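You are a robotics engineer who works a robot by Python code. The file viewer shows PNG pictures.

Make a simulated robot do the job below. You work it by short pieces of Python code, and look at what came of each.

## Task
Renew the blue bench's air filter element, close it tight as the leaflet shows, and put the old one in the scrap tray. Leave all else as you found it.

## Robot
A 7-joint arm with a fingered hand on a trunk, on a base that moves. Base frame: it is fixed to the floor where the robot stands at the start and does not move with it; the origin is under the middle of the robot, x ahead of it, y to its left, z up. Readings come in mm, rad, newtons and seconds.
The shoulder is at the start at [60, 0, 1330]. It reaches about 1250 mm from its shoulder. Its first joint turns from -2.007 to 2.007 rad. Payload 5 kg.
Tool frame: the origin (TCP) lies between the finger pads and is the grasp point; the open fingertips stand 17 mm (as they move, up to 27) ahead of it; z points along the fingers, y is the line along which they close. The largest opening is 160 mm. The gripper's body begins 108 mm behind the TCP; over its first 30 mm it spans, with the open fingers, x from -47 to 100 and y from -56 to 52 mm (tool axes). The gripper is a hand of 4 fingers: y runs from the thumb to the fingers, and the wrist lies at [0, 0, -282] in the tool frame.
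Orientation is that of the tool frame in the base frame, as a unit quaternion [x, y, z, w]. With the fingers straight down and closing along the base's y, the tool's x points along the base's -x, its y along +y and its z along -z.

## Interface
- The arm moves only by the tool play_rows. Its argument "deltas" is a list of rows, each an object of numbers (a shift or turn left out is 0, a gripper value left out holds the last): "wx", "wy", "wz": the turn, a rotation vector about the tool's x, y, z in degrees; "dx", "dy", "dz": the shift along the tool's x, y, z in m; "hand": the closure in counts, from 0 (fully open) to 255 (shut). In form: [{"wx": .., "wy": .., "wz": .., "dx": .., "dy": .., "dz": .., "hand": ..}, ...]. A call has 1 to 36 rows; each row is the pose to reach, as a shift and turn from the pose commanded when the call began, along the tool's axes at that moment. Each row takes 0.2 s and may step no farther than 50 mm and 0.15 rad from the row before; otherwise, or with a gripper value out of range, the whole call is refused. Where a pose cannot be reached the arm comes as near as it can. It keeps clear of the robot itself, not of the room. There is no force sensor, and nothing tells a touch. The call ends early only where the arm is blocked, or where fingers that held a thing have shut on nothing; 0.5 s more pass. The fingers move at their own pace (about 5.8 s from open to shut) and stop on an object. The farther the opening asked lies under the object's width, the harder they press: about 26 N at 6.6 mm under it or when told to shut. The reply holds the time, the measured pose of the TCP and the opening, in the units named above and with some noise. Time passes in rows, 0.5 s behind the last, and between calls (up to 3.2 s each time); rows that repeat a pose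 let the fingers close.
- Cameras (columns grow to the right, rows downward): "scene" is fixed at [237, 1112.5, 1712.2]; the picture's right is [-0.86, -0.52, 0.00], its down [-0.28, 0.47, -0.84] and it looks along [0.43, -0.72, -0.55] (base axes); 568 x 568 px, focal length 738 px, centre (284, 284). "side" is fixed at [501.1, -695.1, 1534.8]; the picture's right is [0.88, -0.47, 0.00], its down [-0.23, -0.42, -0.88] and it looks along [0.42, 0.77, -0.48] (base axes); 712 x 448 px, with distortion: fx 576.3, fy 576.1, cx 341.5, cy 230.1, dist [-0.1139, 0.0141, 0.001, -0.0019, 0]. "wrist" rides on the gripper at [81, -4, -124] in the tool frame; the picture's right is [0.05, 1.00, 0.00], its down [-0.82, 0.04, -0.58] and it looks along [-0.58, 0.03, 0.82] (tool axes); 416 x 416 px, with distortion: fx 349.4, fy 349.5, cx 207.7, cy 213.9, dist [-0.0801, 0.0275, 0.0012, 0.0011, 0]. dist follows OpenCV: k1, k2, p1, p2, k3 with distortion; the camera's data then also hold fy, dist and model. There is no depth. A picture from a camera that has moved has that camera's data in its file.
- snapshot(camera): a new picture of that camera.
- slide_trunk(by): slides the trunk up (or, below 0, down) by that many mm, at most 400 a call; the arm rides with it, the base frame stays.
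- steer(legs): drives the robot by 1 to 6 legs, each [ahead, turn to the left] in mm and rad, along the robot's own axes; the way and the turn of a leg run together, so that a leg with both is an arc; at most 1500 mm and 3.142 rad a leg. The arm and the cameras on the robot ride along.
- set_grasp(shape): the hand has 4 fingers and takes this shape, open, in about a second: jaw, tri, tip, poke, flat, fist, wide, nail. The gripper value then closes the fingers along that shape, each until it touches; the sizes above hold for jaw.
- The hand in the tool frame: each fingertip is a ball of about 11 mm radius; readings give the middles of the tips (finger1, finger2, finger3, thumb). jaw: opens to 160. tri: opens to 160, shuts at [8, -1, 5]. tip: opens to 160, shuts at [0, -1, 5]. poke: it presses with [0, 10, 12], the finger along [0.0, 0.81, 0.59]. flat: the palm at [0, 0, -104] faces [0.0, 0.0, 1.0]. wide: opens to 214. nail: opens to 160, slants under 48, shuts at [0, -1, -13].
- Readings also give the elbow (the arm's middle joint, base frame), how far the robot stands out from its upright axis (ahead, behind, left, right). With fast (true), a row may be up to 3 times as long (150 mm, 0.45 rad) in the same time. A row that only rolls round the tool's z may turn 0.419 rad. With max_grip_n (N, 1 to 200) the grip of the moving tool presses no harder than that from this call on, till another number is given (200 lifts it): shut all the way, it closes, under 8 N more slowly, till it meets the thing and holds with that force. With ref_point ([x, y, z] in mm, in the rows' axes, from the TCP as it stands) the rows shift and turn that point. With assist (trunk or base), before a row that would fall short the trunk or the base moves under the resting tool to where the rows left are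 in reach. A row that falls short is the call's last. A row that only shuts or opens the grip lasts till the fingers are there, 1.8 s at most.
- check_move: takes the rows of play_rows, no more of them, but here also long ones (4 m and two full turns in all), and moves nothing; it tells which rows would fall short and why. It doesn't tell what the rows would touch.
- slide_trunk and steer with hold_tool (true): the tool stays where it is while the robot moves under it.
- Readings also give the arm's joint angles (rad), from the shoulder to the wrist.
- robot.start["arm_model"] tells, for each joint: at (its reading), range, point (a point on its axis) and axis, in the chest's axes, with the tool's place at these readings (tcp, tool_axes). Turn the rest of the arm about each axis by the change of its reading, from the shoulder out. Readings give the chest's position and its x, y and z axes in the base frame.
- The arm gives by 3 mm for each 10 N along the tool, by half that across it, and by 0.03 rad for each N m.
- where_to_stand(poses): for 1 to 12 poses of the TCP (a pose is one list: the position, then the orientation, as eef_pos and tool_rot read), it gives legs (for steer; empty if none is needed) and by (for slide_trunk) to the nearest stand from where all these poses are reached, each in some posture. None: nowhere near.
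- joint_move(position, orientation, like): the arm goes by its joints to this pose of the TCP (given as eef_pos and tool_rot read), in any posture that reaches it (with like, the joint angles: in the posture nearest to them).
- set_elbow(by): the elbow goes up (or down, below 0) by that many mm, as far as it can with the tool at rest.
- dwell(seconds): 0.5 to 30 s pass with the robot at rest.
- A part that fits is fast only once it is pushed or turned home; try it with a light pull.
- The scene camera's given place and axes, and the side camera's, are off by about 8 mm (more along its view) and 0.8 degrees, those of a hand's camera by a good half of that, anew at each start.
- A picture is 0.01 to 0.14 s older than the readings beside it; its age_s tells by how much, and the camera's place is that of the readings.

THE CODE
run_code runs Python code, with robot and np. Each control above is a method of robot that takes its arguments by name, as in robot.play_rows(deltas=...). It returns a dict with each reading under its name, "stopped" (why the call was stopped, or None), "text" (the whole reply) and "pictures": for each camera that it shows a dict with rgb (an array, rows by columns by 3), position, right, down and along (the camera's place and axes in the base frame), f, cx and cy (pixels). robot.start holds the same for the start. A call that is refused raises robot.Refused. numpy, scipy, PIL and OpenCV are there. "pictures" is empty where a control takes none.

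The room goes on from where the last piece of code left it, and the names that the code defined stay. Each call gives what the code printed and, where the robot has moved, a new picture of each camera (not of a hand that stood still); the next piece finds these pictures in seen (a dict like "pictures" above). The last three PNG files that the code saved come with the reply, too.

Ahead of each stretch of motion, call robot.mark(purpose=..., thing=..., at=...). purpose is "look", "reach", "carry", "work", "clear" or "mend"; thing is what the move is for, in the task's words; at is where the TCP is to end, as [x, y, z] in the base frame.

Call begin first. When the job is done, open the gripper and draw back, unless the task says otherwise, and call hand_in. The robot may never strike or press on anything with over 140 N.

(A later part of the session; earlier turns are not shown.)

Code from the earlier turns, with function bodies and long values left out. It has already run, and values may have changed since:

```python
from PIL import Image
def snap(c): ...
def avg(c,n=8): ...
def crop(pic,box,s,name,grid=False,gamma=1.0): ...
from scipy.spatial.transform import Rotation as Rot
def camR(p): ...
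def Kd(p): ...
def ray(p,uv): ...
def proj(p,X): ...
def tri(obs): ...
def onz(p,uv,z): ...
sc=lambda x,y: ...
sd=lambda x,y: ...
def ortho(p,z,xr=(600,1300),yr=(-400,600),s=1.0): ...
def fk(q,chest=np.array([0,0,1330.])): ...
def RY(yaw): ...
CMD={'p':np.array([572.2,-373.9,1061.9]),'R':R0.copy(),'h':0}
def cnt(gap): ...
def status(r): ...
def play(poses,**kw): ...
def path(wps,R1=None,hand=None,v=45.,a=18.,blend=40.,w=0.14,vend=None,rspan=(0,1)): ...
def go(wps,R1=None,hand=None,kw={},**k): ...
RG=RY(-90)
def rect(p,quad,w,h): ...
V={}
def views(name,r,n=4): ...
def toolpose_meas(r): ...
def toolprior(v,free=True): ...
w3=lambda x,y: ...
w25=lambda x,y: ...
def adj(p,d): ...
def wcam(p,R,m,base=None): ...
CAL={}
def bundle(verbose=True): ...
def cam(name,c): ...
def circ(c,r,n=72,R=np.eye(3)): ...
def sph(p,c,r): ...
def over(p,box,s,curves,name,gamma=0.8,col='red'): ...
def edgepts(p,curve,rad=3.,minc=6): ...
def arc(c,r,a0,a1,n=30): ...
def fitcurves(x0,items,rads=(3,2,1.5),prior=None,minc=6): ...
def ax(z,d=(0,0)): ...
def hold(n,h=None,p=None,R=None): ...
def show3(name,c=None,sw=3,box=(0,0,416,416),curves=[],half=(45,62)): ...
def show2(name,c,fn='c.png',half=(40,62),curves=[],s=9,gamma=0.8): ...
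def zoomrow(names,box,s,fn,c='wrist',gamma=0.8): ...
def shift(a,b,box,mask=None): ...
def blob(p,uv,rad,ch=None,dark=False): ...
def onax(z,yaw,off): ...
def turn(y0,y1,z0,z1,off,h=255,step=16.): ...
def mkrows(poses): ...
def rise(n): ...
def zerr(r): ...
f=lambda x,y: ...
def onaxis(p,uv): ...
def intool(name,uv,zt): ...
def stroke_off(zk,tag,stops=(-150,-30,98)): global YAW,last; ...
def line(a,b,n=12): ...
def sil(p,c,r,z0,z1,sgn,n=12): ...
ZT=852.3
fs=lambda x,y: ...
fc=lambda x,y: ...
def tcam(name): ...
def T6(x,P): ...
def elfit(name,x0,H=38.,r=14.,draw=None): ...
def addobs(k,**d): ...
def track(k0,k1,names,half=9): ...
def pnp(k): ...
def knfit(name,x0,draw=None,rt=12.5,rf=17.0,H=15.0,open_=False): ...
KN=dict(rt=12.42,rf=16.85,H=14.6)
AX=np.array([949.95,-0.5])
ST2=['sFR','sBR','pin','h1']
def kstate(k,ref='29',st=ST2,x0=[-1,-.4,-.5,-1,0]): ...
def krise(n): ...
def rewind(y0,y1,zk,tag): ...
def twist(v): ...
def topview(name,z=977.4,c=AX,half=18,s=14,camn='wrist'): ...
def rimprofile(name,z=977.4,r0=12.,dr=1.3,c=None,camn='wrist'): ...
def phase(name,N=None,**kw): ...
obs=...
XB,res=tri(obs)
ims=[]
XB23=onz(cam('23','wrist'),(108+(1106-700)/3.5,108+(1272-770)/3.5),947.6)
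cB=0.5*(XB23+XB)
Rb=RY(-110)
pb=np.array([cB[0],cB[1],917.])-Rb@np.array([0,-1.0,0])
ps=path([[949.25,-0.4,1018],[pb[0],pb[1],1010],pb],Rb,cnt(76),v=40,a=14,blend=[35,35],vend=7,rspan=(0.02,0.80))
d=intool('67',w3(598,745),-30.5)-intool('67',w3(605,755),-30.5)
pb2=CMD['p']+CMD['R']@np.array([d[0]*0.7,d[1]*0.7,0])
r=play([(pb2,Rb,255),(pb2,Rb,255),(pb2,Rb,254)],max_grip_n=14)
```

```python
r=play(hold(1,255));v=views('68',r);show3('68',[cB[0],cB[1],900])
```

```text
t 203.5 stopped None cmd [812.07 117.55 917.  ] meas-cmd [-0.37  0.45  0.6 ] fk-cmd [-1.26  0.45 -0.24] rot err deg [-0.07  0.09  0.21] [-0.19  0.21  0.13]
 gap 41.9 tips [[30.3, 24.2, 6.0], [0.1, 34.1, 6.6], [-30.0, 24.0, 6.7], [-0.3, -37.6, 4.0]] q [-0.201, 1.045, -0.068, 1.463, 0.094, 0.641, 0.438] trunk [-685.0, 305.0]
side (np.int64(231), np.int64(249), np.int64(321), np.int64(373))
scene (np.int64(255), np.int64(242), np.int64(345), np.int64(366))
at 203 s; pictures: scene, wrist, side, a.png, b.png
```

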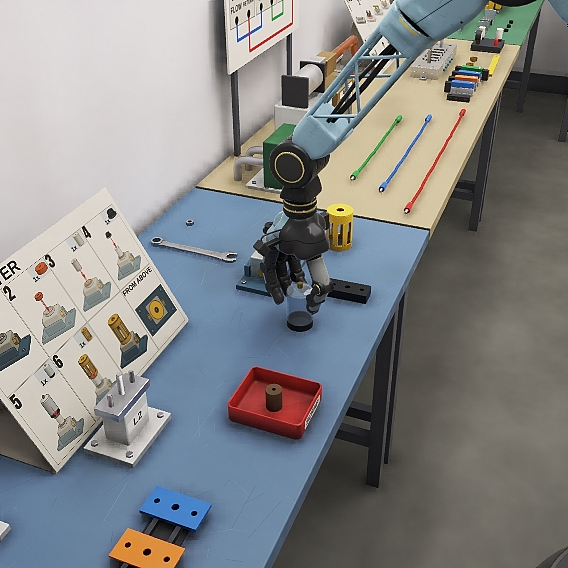

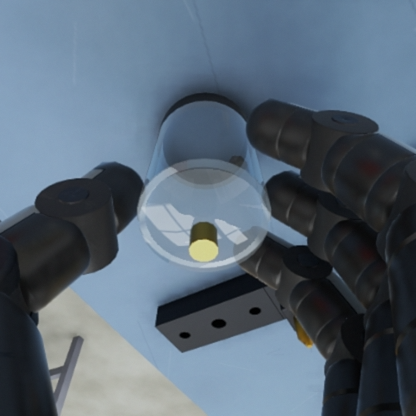

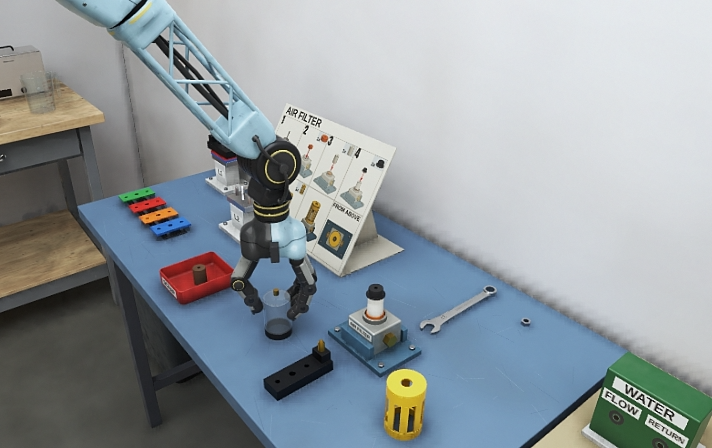

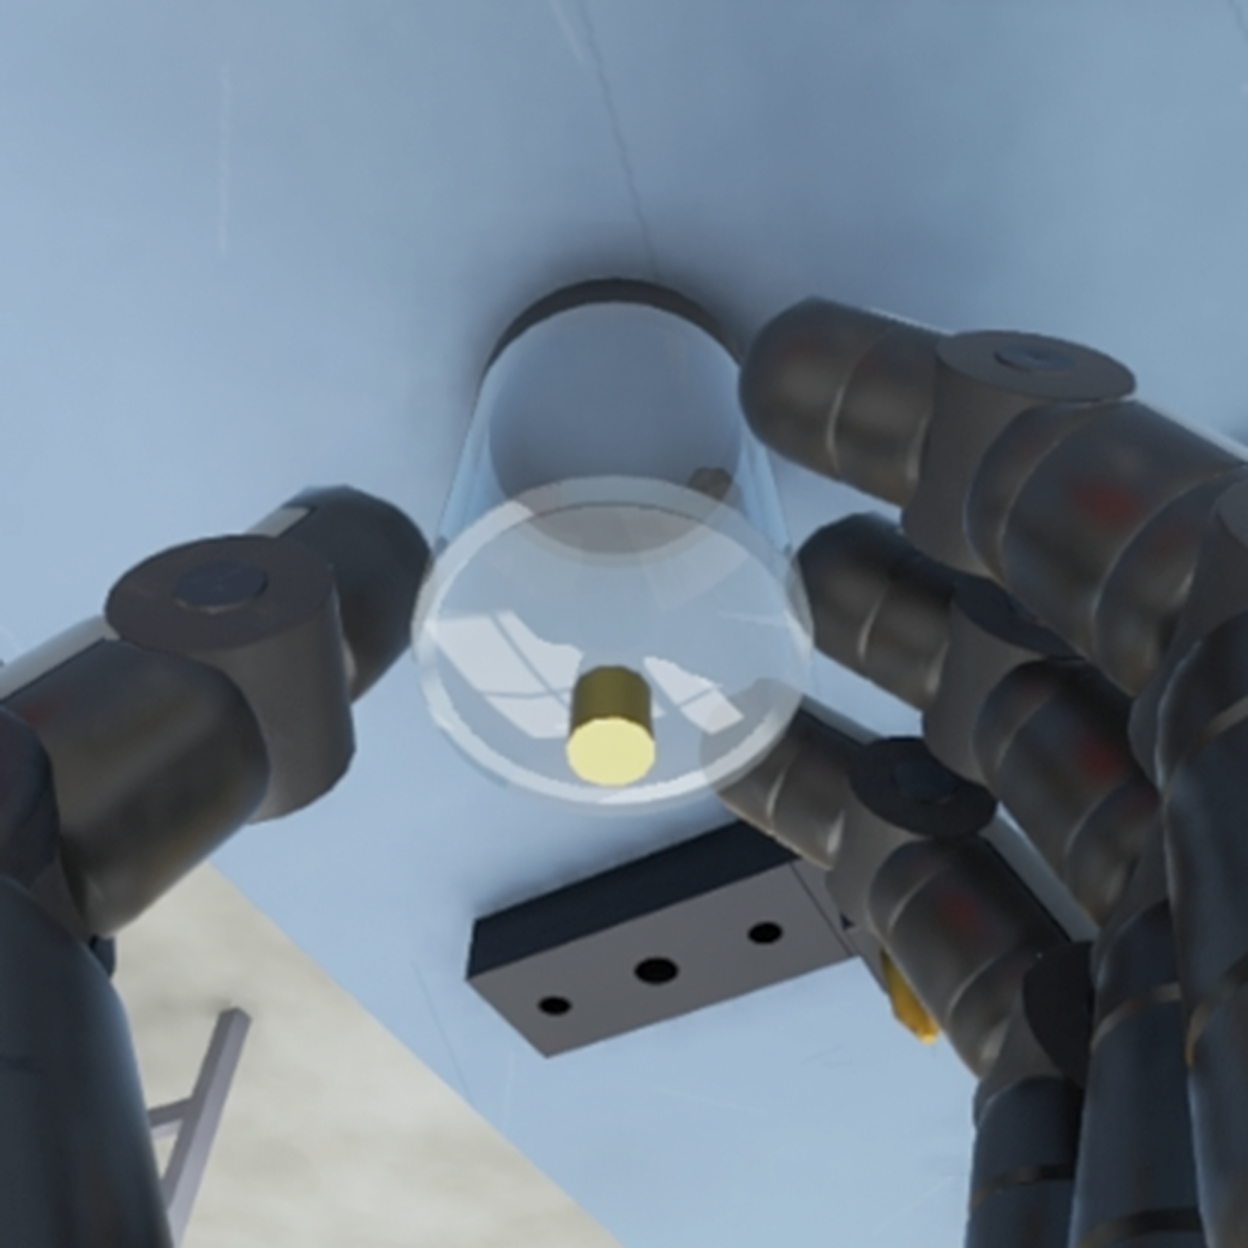

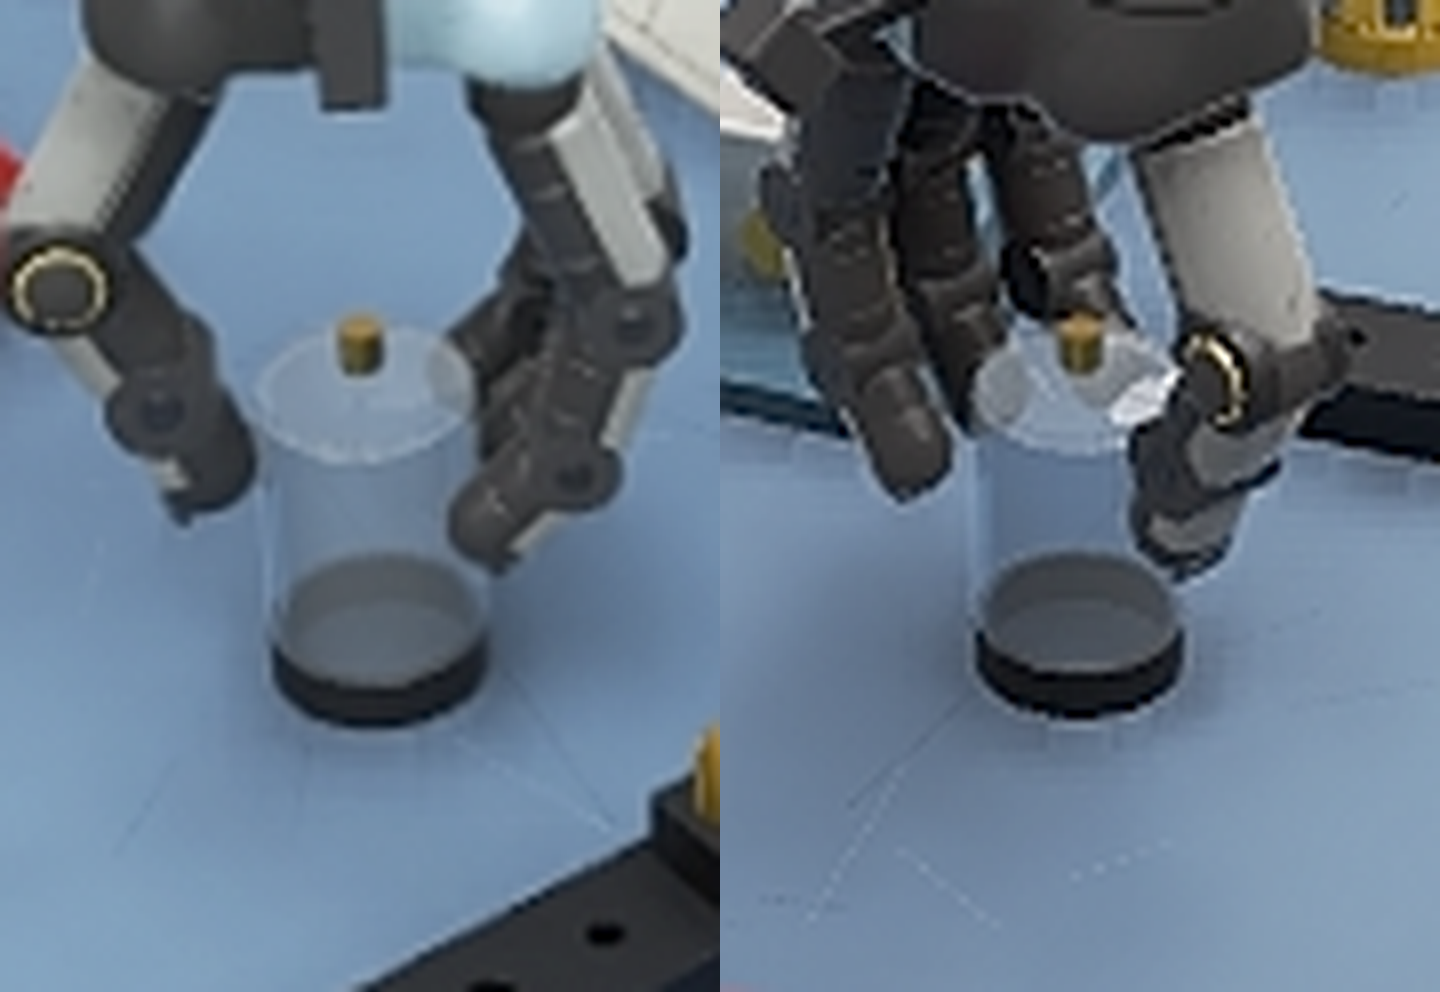

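```python
q=robot.snapshot(camera='wrist');print({k:q[k] for k in q if k not in('pictures','text')})
w=avg('wrist',4);print(np.abs(w['rgb'].astype(float)-V['68']['wrist']['rgb']).mean())
print(KN)
c=cam('68','wrist');X=onz(c,w3(611,751),947.6);print(X)
cur=[arc([X[0],X[1],947.6],5,0,360,30),arc([X[0],X[1],ZT],25.5,0,360,80),arc([X[0],X[1],ZT+14],25.5,0,360,80),arc([X[0],X[1],927.5],25.5,0,360,80)]
over(c,(120,80,290,285),6,cur,'a.png');show2('68',[X[0],X[1],900],half=(30,40),s=12,curves=cur)
```

```text
{'stopped': None, 'taken': ''}
9.587058524408285
{'rt': 12.42, 'rf': 16.85, 'H': 14.6}
[810.82 117.77 947.6 ]
side (246, 270, 306, 350)
scene (270, 264, 330, 344)
at 203 s; pictures: a.png, c.png
```

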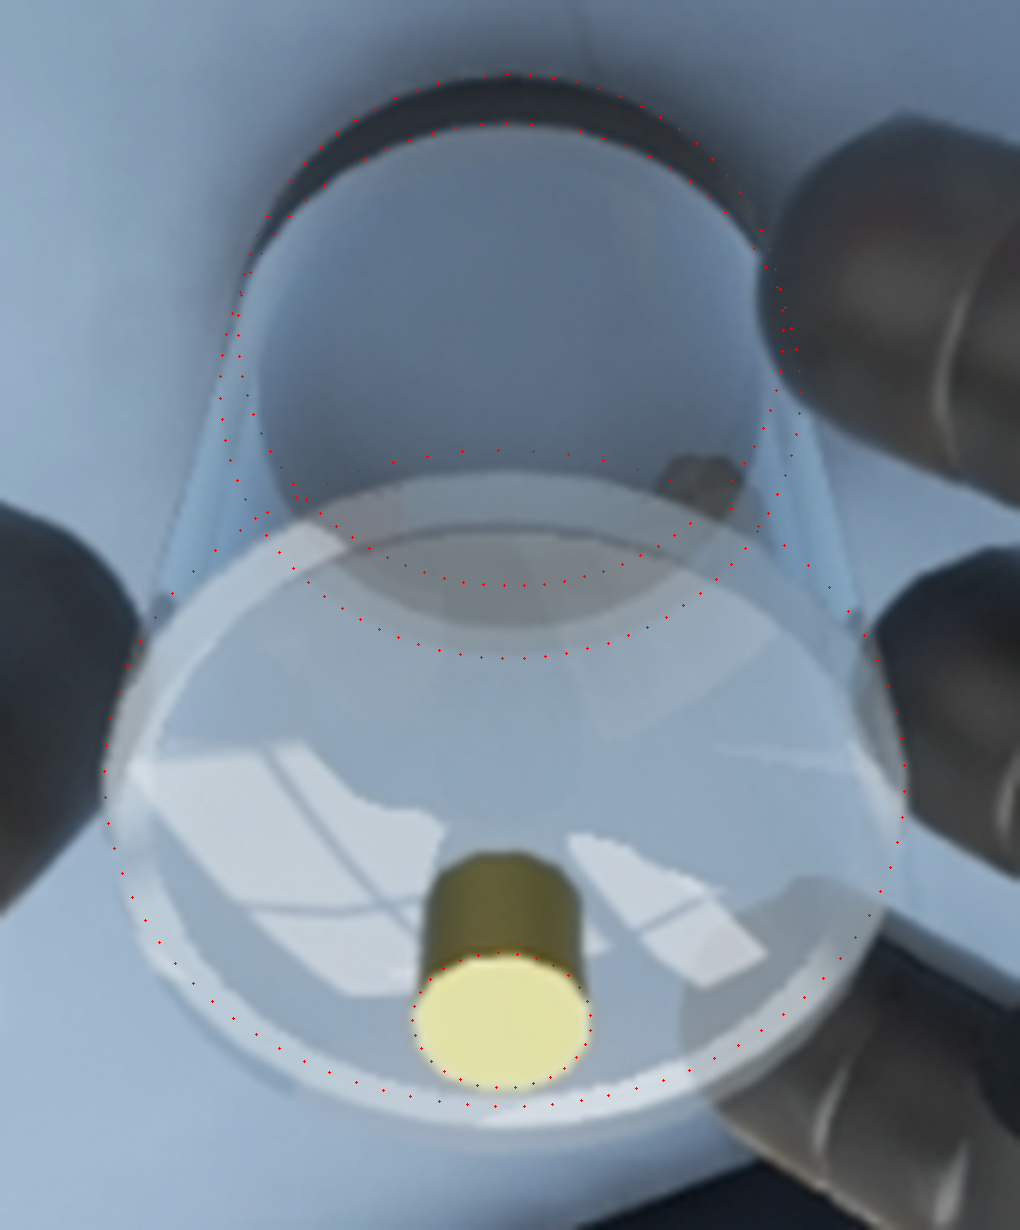

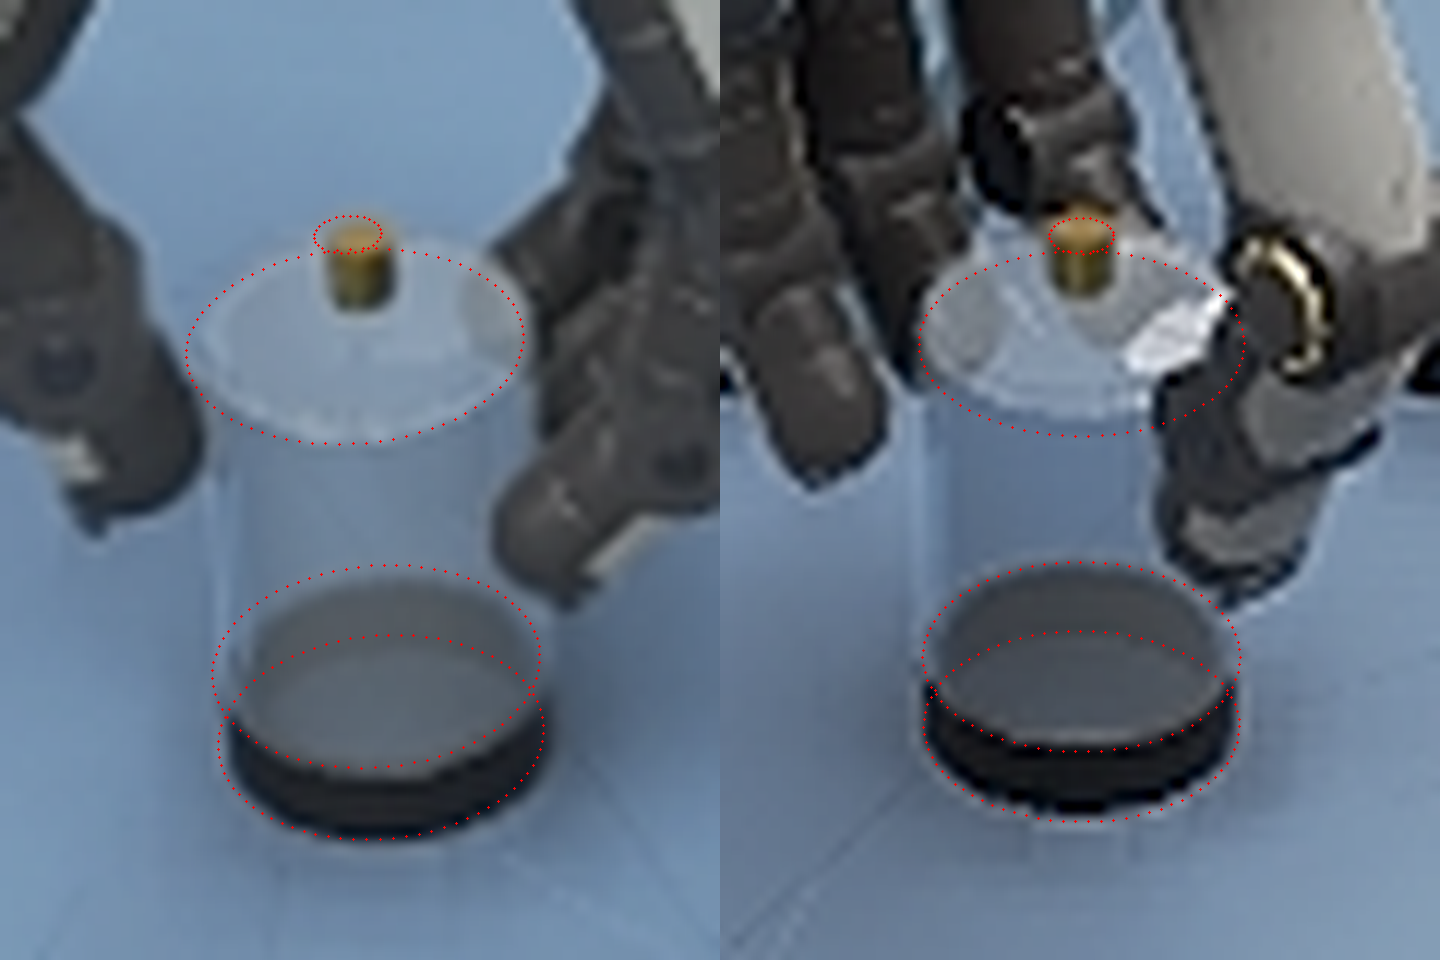

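```python
v=views('69',V['68']['r'])
HB=95.3
def bwfit(name,x0=[-0.5,0,30.5,0,0],draw=None):
    q=tcam(name)
    it=[(q,lambda x:T6(x,arc([0,0,0],5,0,345,24))),(q,lambda x:T6(x,arc([0,0,-HB],25.4,50,160,40))),(q,lambda x:T6(x,arc([0,0,-HB+14],25.4,55,150,40))),(q,lambda x:T6(x,arc([0,0,-17.8],25.4,50,140,30)))]
    x=fitcurves(x0,it,rads=(3,2,1.5),minc=2.5,prior=[5,5,5,3,3])
    b=T6(x,np.array([[0,0,-HB]]))[0];print('  top (tool x,y,z)',RG.T@x[:3],'bottom',RG.T@b)
    if draw: over(q,(120,70,290,285),6,[f(x) for _,f in it],draw)
    return RG.T@x[:3],RG.T@b
for n in ['8','22','68']: bwfit(n)
bwfit('69',draw='a.png')
```

```text
fit [-2.01 -0.13 32.4   0.05 -0.07] rms 0.24 n [24, 36, 32, 28]
  top (tool x,y,z) [ -0.13  -2.01 -32.4 ] bottom [-0.05 -1.89 62.9 ]
fit [-1.37 -0.56 31.25  0.24  0.71] rms 0.33 n [24, 35, 33, 30]
  top (tool x,y,z) [ -0.56  -1.37 -31.25] bottom [-0.17 -2.56 64.04]
fit [-0.69 -0.68 30.31  0.36 -0.09] rms 0.27 n [24, 39, 40, 30]
  top (tool x,y,z) [ -0.68  -0.69 -30.31] bottom [-0.07 -0.53 64.99]
fit [-0.69 -0.71 30.25  0.37 -0.08] rms 0.27 n [24, 39, 40, 30]
  top (tool x,y,z) [ -0.71  -0.69 -30.25] bottom [-0.09 -0.55 65.04]
at 203 s; pictures: a.png
```

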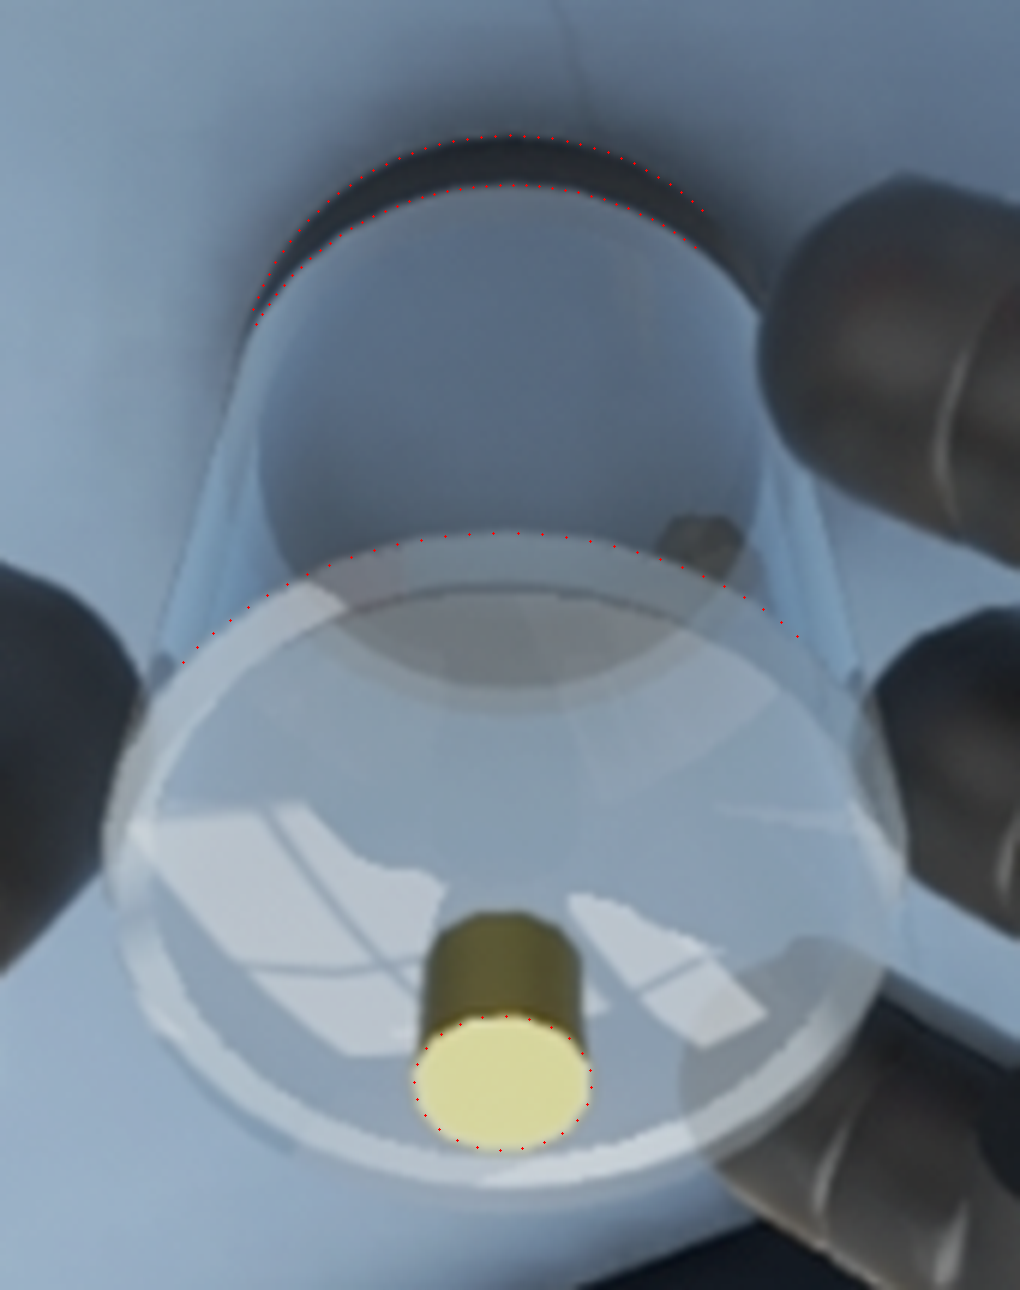

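```python
OB2=(-0.2,-0.6)
pt,Rt=onax(1050,97,OB2)
ps=path([[CMD['p'][0],CMD['p'][1],1078],[pt[0],pt[1],1078],pt],None,255,v=12.5,a=7,blend=[100,26],vend=5)
n=len(ps);w_=np.ones(n);w_[0]=0.0;w_[1]=0.5;w_[-1]=0.4;f=np.cumsum(w_)/w_.sum()
print(n,np.radians(207/w_.sum()))
assert np.radians(207/w_.sum())<0.148
ps=[(p,RY(-110+207*t),h) for (p,_,h),t in zip(ps,f)]
print(np.array([[np.linalg.norm(p[:2]-AX[:2]),p[2]-65] for p,_,_ in ps]).round(0).T)
c=robot.check_move(deltas=mkrows(ps))['text'];print(c)
if 'every row is in reach' in c:
    robot.mark(purpose='carry',thing='clear bowl',at=onax(984,97,OB2)[0].tolist())
    r=play(ps);v=views('70',r);print(r['joints allow a turn about the tool\'s z of'] if 'joints allow a turn about the tool\'s z of' in r else '')
    t,b=bwfit('70');p,R=toolprior(v)[:2];print('top',p+R@t,'bottom',p+R@b)
    show3('70',ax(990))
```

```text
28 0.1394915656999329
[[ 182.  182.  182.  182.  182.  181.  181.  179.  177.  173.  167.  160.  151.  141.  129.  117.  105.   92.   80.   67.   55.   42.   30.   17.
     7.    1.    1.    1.]
 [ 856.  867.  879.  892.  904.  917.  929.  941.  954.  965.  977.  987.  995. 1002. 1007. 1011. 1012. 1013. 1013. 1013. 1013. 1013. 1013. 1012.
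  1006.  996.  988.  985.]]
every row is in reach
fingertips at the last pose, as now bent (base frame): [[929.0, -34.0, 1044.0], [916.0, -5.0, 1043.0], [922.0, 26.0, 1044.0], [987.0, 4.0, 1046.0]]
t 209.6 stopped None cmd [ 949.38   -0.77 1050.  ] meas-cmd [ 0.52  0.07 -0.7 ] fk-cmd [-0.34  1.95 -0.17] rot err deg [ 0.01 -0.16 -0.19] [ 0.12 -0.1  -0.08]
 gap 31.7 tips [[30.0, 9.7, 7.2], [0.1, 30.4, 6.2], [-30.0, 13.1, 7.6], [-0.3, -37.6, 4.0]] q [0.295, 1.201, 0.702, 0.976, -0.71, 1.171, -2.939] trunk [-685.0, 305.0]
[6.283, -0.175]
fit [-1.83 -0.54 29.02  0.04 -0.94] rms 0.52 n [24, 16, 19, 28]
  top (tool x,y,z) [ -0.54  -1.83 -29.02] bottom [-0.47 -0.27 66.27]
top [ 951.33    0.46 1078.74] bottom [950.11   0.35 983.45]
side (np.int64(331), np.int64(219), np.int64(421), np.int64(343))
scene (np.int64(225), np.int64(156), np.int64(315), np.int64(280))
at 210 s; pictures: scene, wrist, side, a.png, b.png
```

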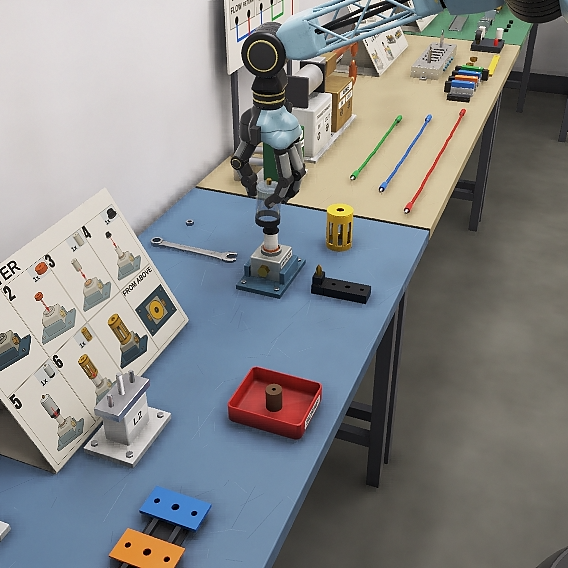

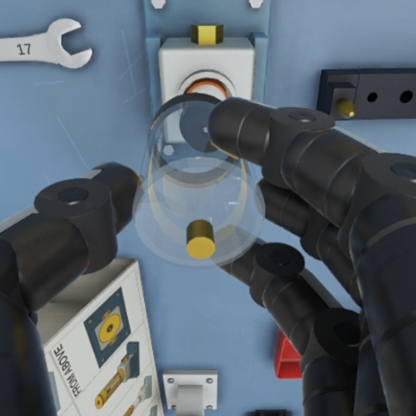

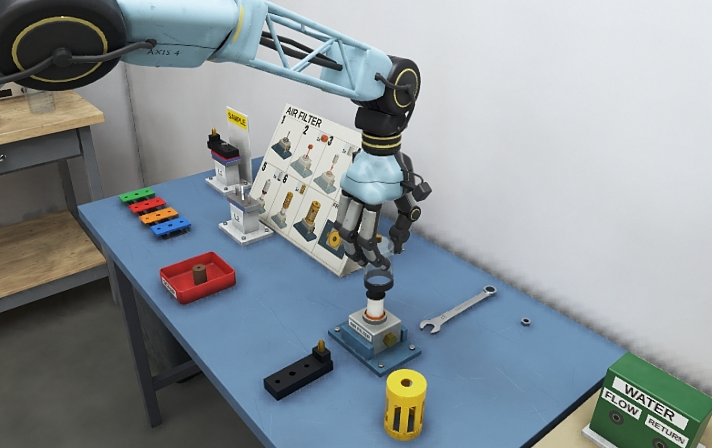

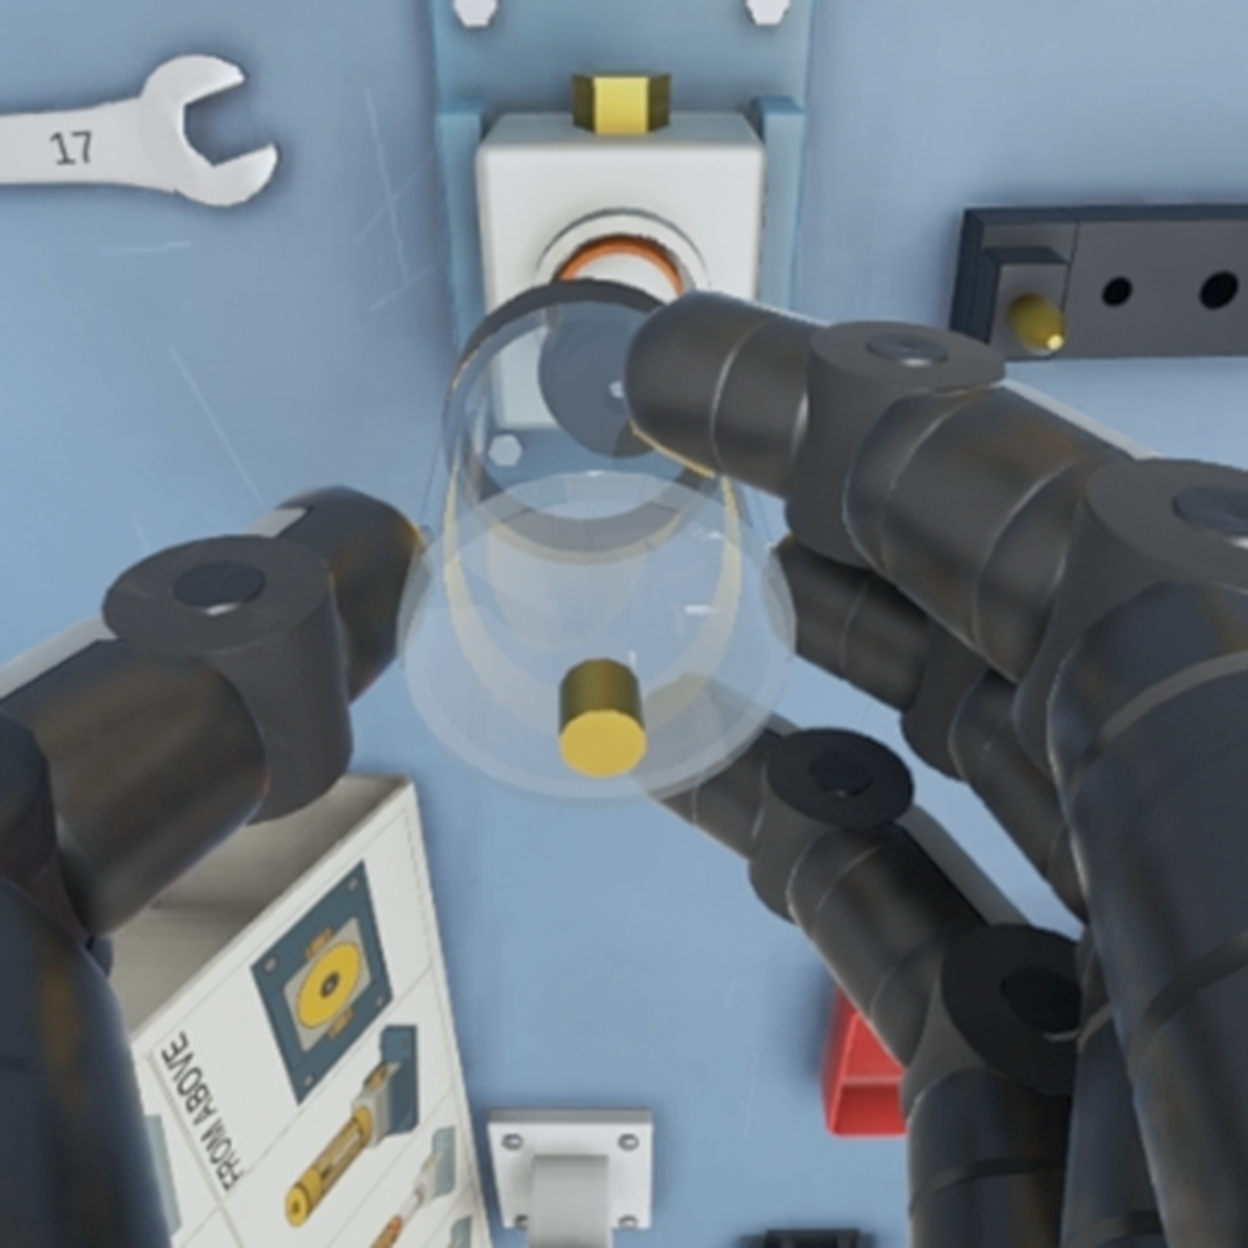

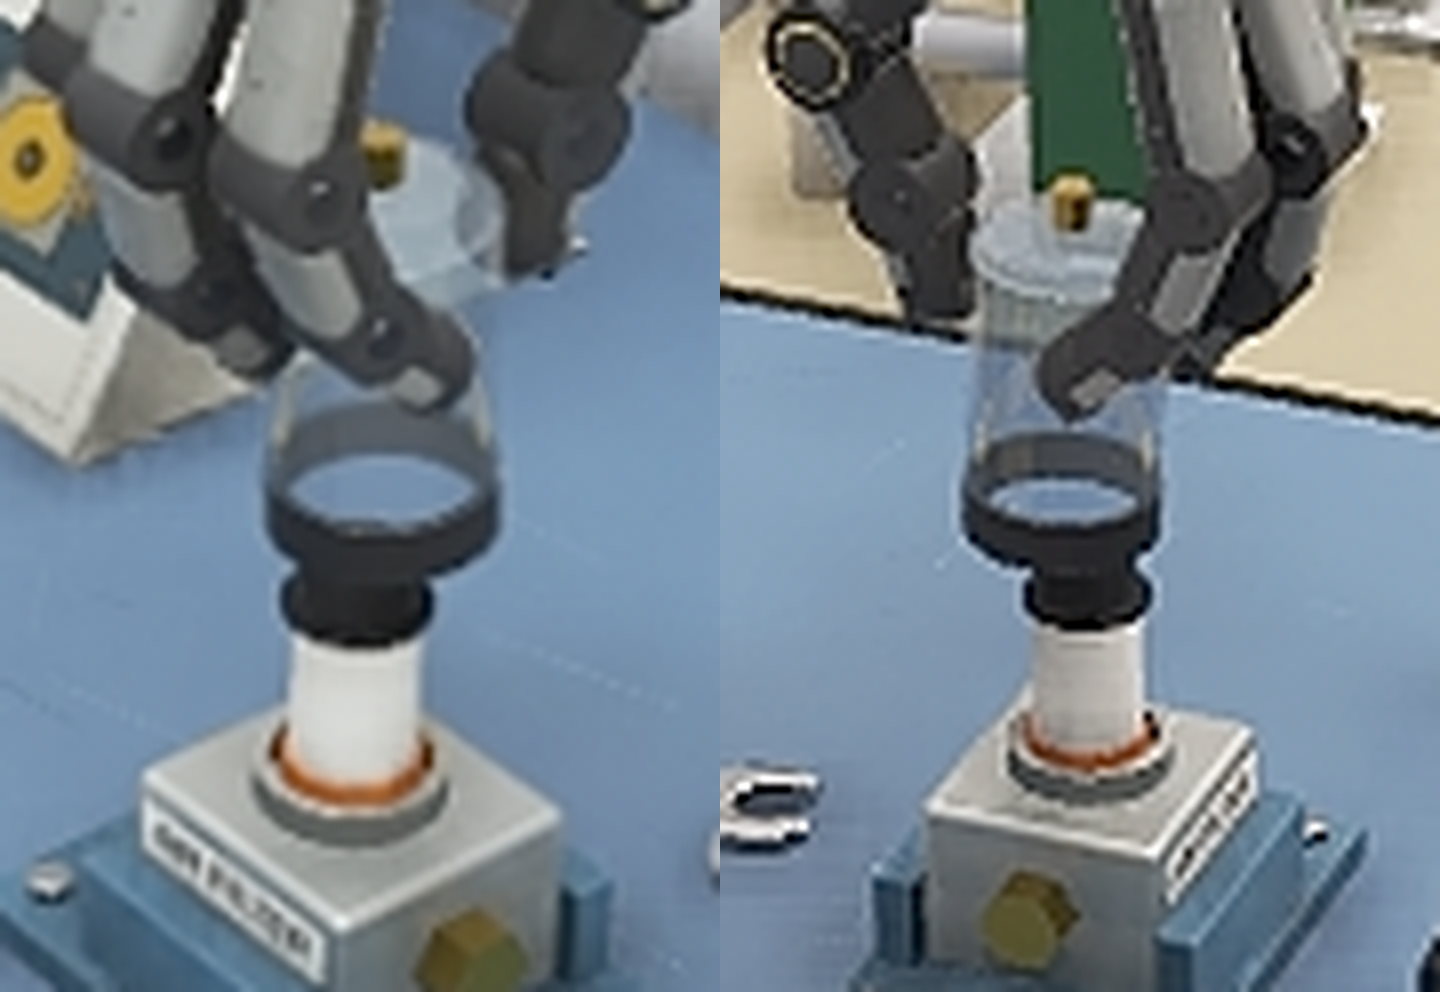

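```python
t,b=bwfit('70',[-1.8,-0.5,29.5,0,3],draw='a.png')
track('29','70',ST2,half=6);p,R=pnp('70');T,B=p+R@t,p+R@b;print('top',T,'bottom',B)
def bowlcurves(T,B):
    a=(T-B)/np.linalg.norm(T-B);Q=Rot.align_vectors([a],[[0,0,1]])[0].as_matrix()
    return [arc([0,0,z],r_,0,360,50)@Q.T+B for z,r_ in [(0,25.4),(14,25.4),(HB,5)]]
show2('70',ax(1020),curves=bowlcurves(T,B),half=(30,45),s=12)
```

```text
fit [-1.71 -0.69 28.88  0.02  2.75] rms 0.28 n [24, 36, 37, 27]
  top (tool x,y,z) [ -0.69  -1.71 -28.88] bottom [-0.67 -6.28 66.31]
pin [ 0.13 -0.73] 25.9; h1 [ 0.33 -0.18] 6.2; 
70 hand [ 949.74   -0.11 1049.71] hand-cmd [ 0.36  0.66 -0.29] 1
top [ 951.26    0.73 1078.6 ] bottom [956.13   1.41 983.42]
side (346, 221, 406, 311)
scene (240, 160, 300, 250)
at 210 s; pictures: a.png, c.png
```

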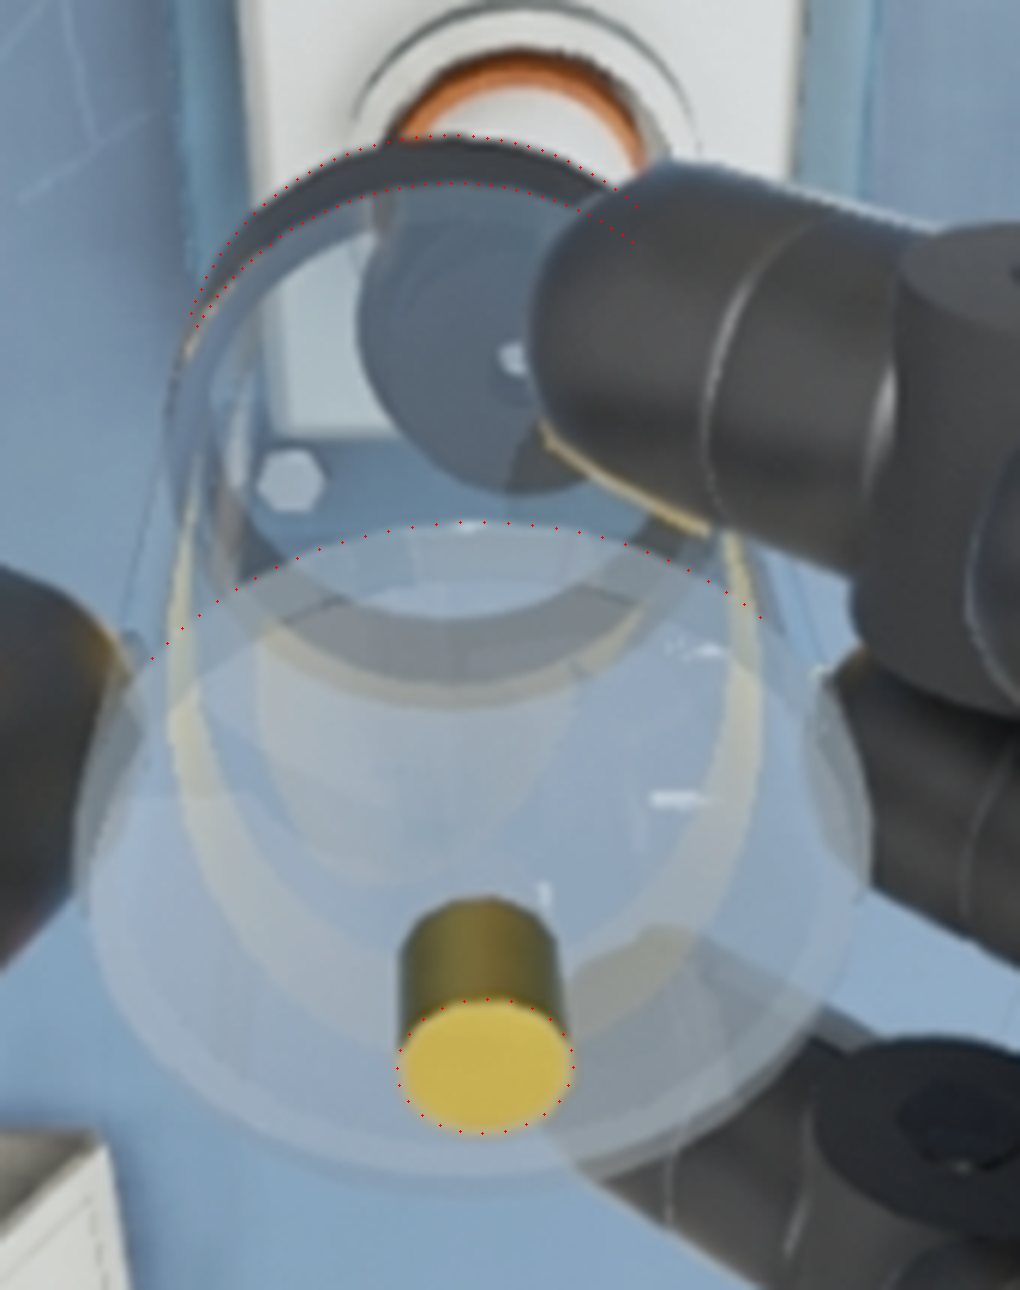

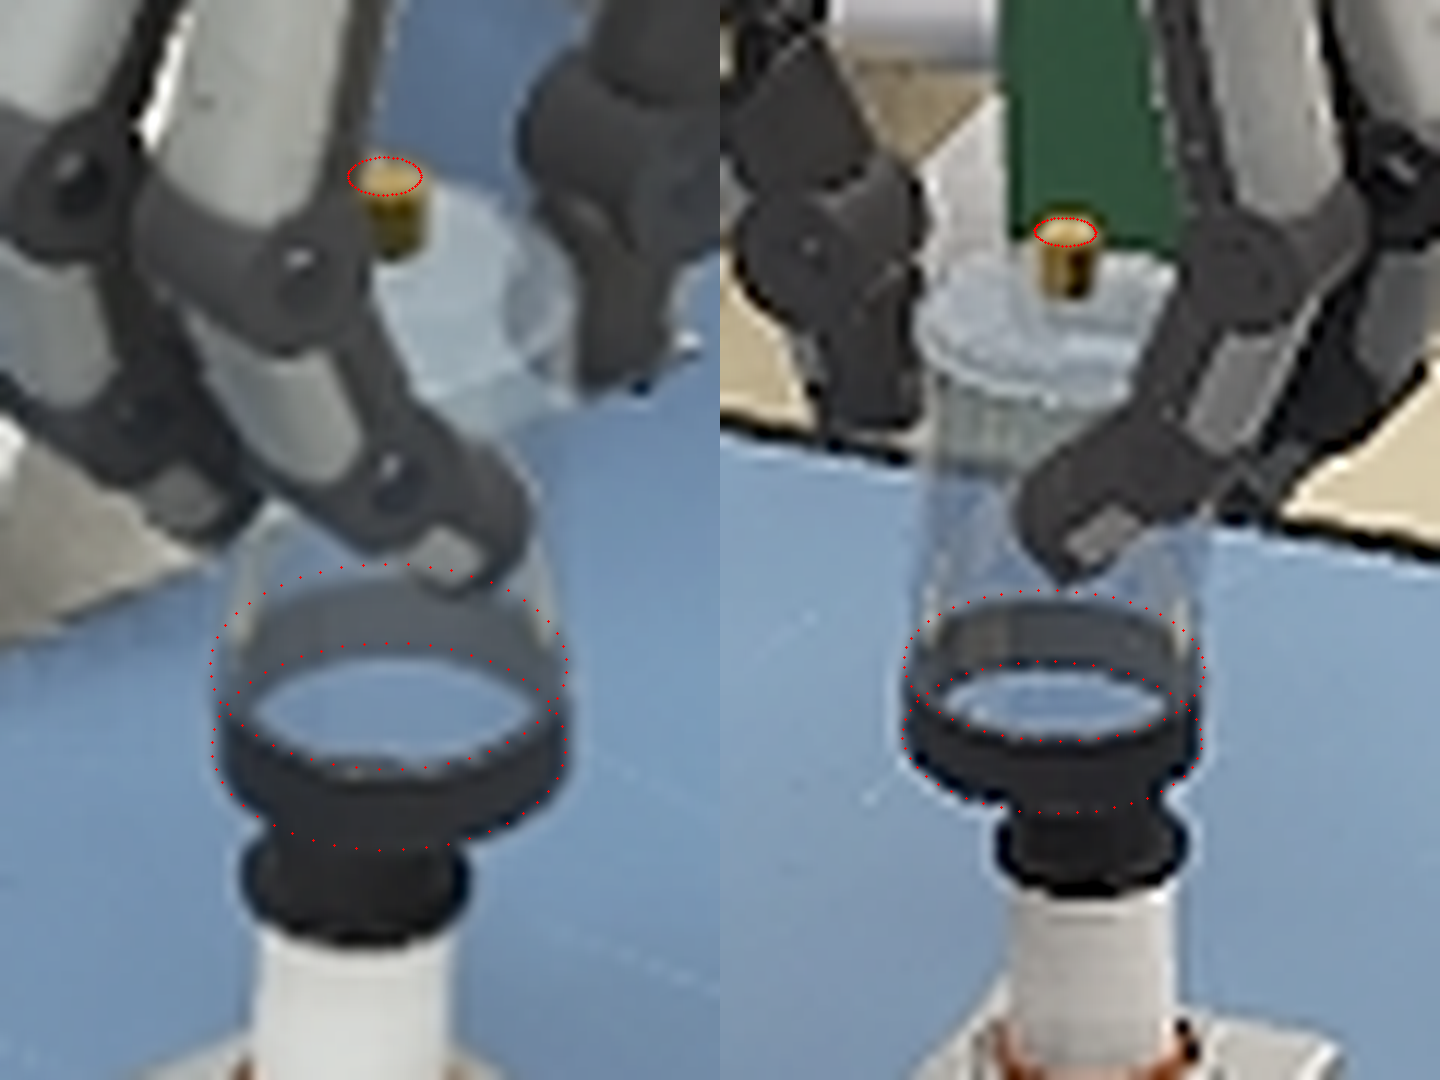

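```python
def bpose(zb,yaw,t,b,d=(0,0)):
    a=(b-t)/np.linalg.norm(b-t);Q=Rot.align_vectors([[0,0,1]],[a])[0].as_matrix();R=RY(yaw)@Q
    return ax(zb)+[d[0],d[1],0]-R@b,R
tB,bB=t.copy(),b.copy()
p1,R1=bpose(975,97,tB,bB);p2,_=bpose(923.5,97,tB,bB);print(p1,p2,p2+R1@tB,p2+R1@bB)
ps=path([p1,p2],R1,255,v=12,a=3.5,blend=4,vend=3.5,rspan=(0,0.15)) if False else None
zs=[981,977,971,962,951,940,931,926,923.5];fr=[0.35,0.8,1,1,1,1,1,1,1]
p0,R0=CMD['p'].copy(),CMD['R'].copy();rv=Rot.from_matrix(R1@R0.T).as_rotvec();ps=[]
for z,f in zip(zs,fr):
    pz=bpose(z,97,tB,bB)[0];q=pz.copy();q[:2]=p0[:2]+(pz[:2]-p0[:2])*f
    ps.append((q,Rot.from_rotvec(rv*f).as_matrix()@R0,255))
c=robot.check_move(deltas=mkrows(ps))['text'];print(c)
if 'every row is in reach' in c:
    r=play(ps);v=views('71',r,n=6)
    t,b=bwfit('71',[-1.8,-0.5,29,0,2.75],draw='a.png')
    track('29','71',ST2,half=6);p,R=pnp('71');T,B=p+R@t,p+R@b;print('top',T,'bottom',B)
    show2('71',ax(945),curves=bowlcurves(ax(B[2]+HB),ax(B[2])),half=(30,45),s=12)
```

```text
[ 946.96   -1.56 1041.54] [946.96  -1.56 990.04] [ 949.95   -0.5  1018.8 ] [949.95  -0.5  923.5 ]
every row is in reach
fingertips at the last pose, as now bent (base frame): [[945.0, -35.0, 983.0], [922.0, -7.0, 985.0], [935.0, 25.0, 983.0], [989.0, 1.0, 984.0]]
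t 211.8 stopped None cmd [951.36  -3.34 990.04] meas-cmd [ 0.54 -0.06 -0.04] fk-cmd [ 0.78  0.9  -0.04] rot err deg [-0.01  0.01 -0.1 ] [ 0.06 -0.11 -0.08]
 gap 31.9 tips [[29.7, 9.1, 6.8], [0.1, 30.4, 6.2], [-30.0, 11.7, 6.9], [-0.3, -37.6, 4.0]] q [0.258, 1.304, 0.674, 0.871, -0.71, 1.197, -2.974] trunk [-685.0, 305.0]
fit [-1.97 -0.69 28.91 -0.02  2.52] rms 0.2 n [23, 37, 33, 28]
  top (tool x,y,z) [ -0.69  -1.97 -28.91] bottom [-0.72 -6.15 66.29]
sFR [-0.57  0.38] 2.6; sBR [-0.86  0.34] 1.4; pin [-1.02 -3.19] 33.6; h1 [-0.77  0.22] 5.8; 
71 hand [952.09  -3.9  989.9 ] hand-cmd [ 0.72 -0.56 -0.14] 3
top [ 955.31   -2.82 1018.69] bottom [955.    -2.79 923.39]
side (345, 257, 405, 347)
scene (241, 193, 301, 283)
at 212 s; pictures: scene, wrist, side, a.png, c.png
```

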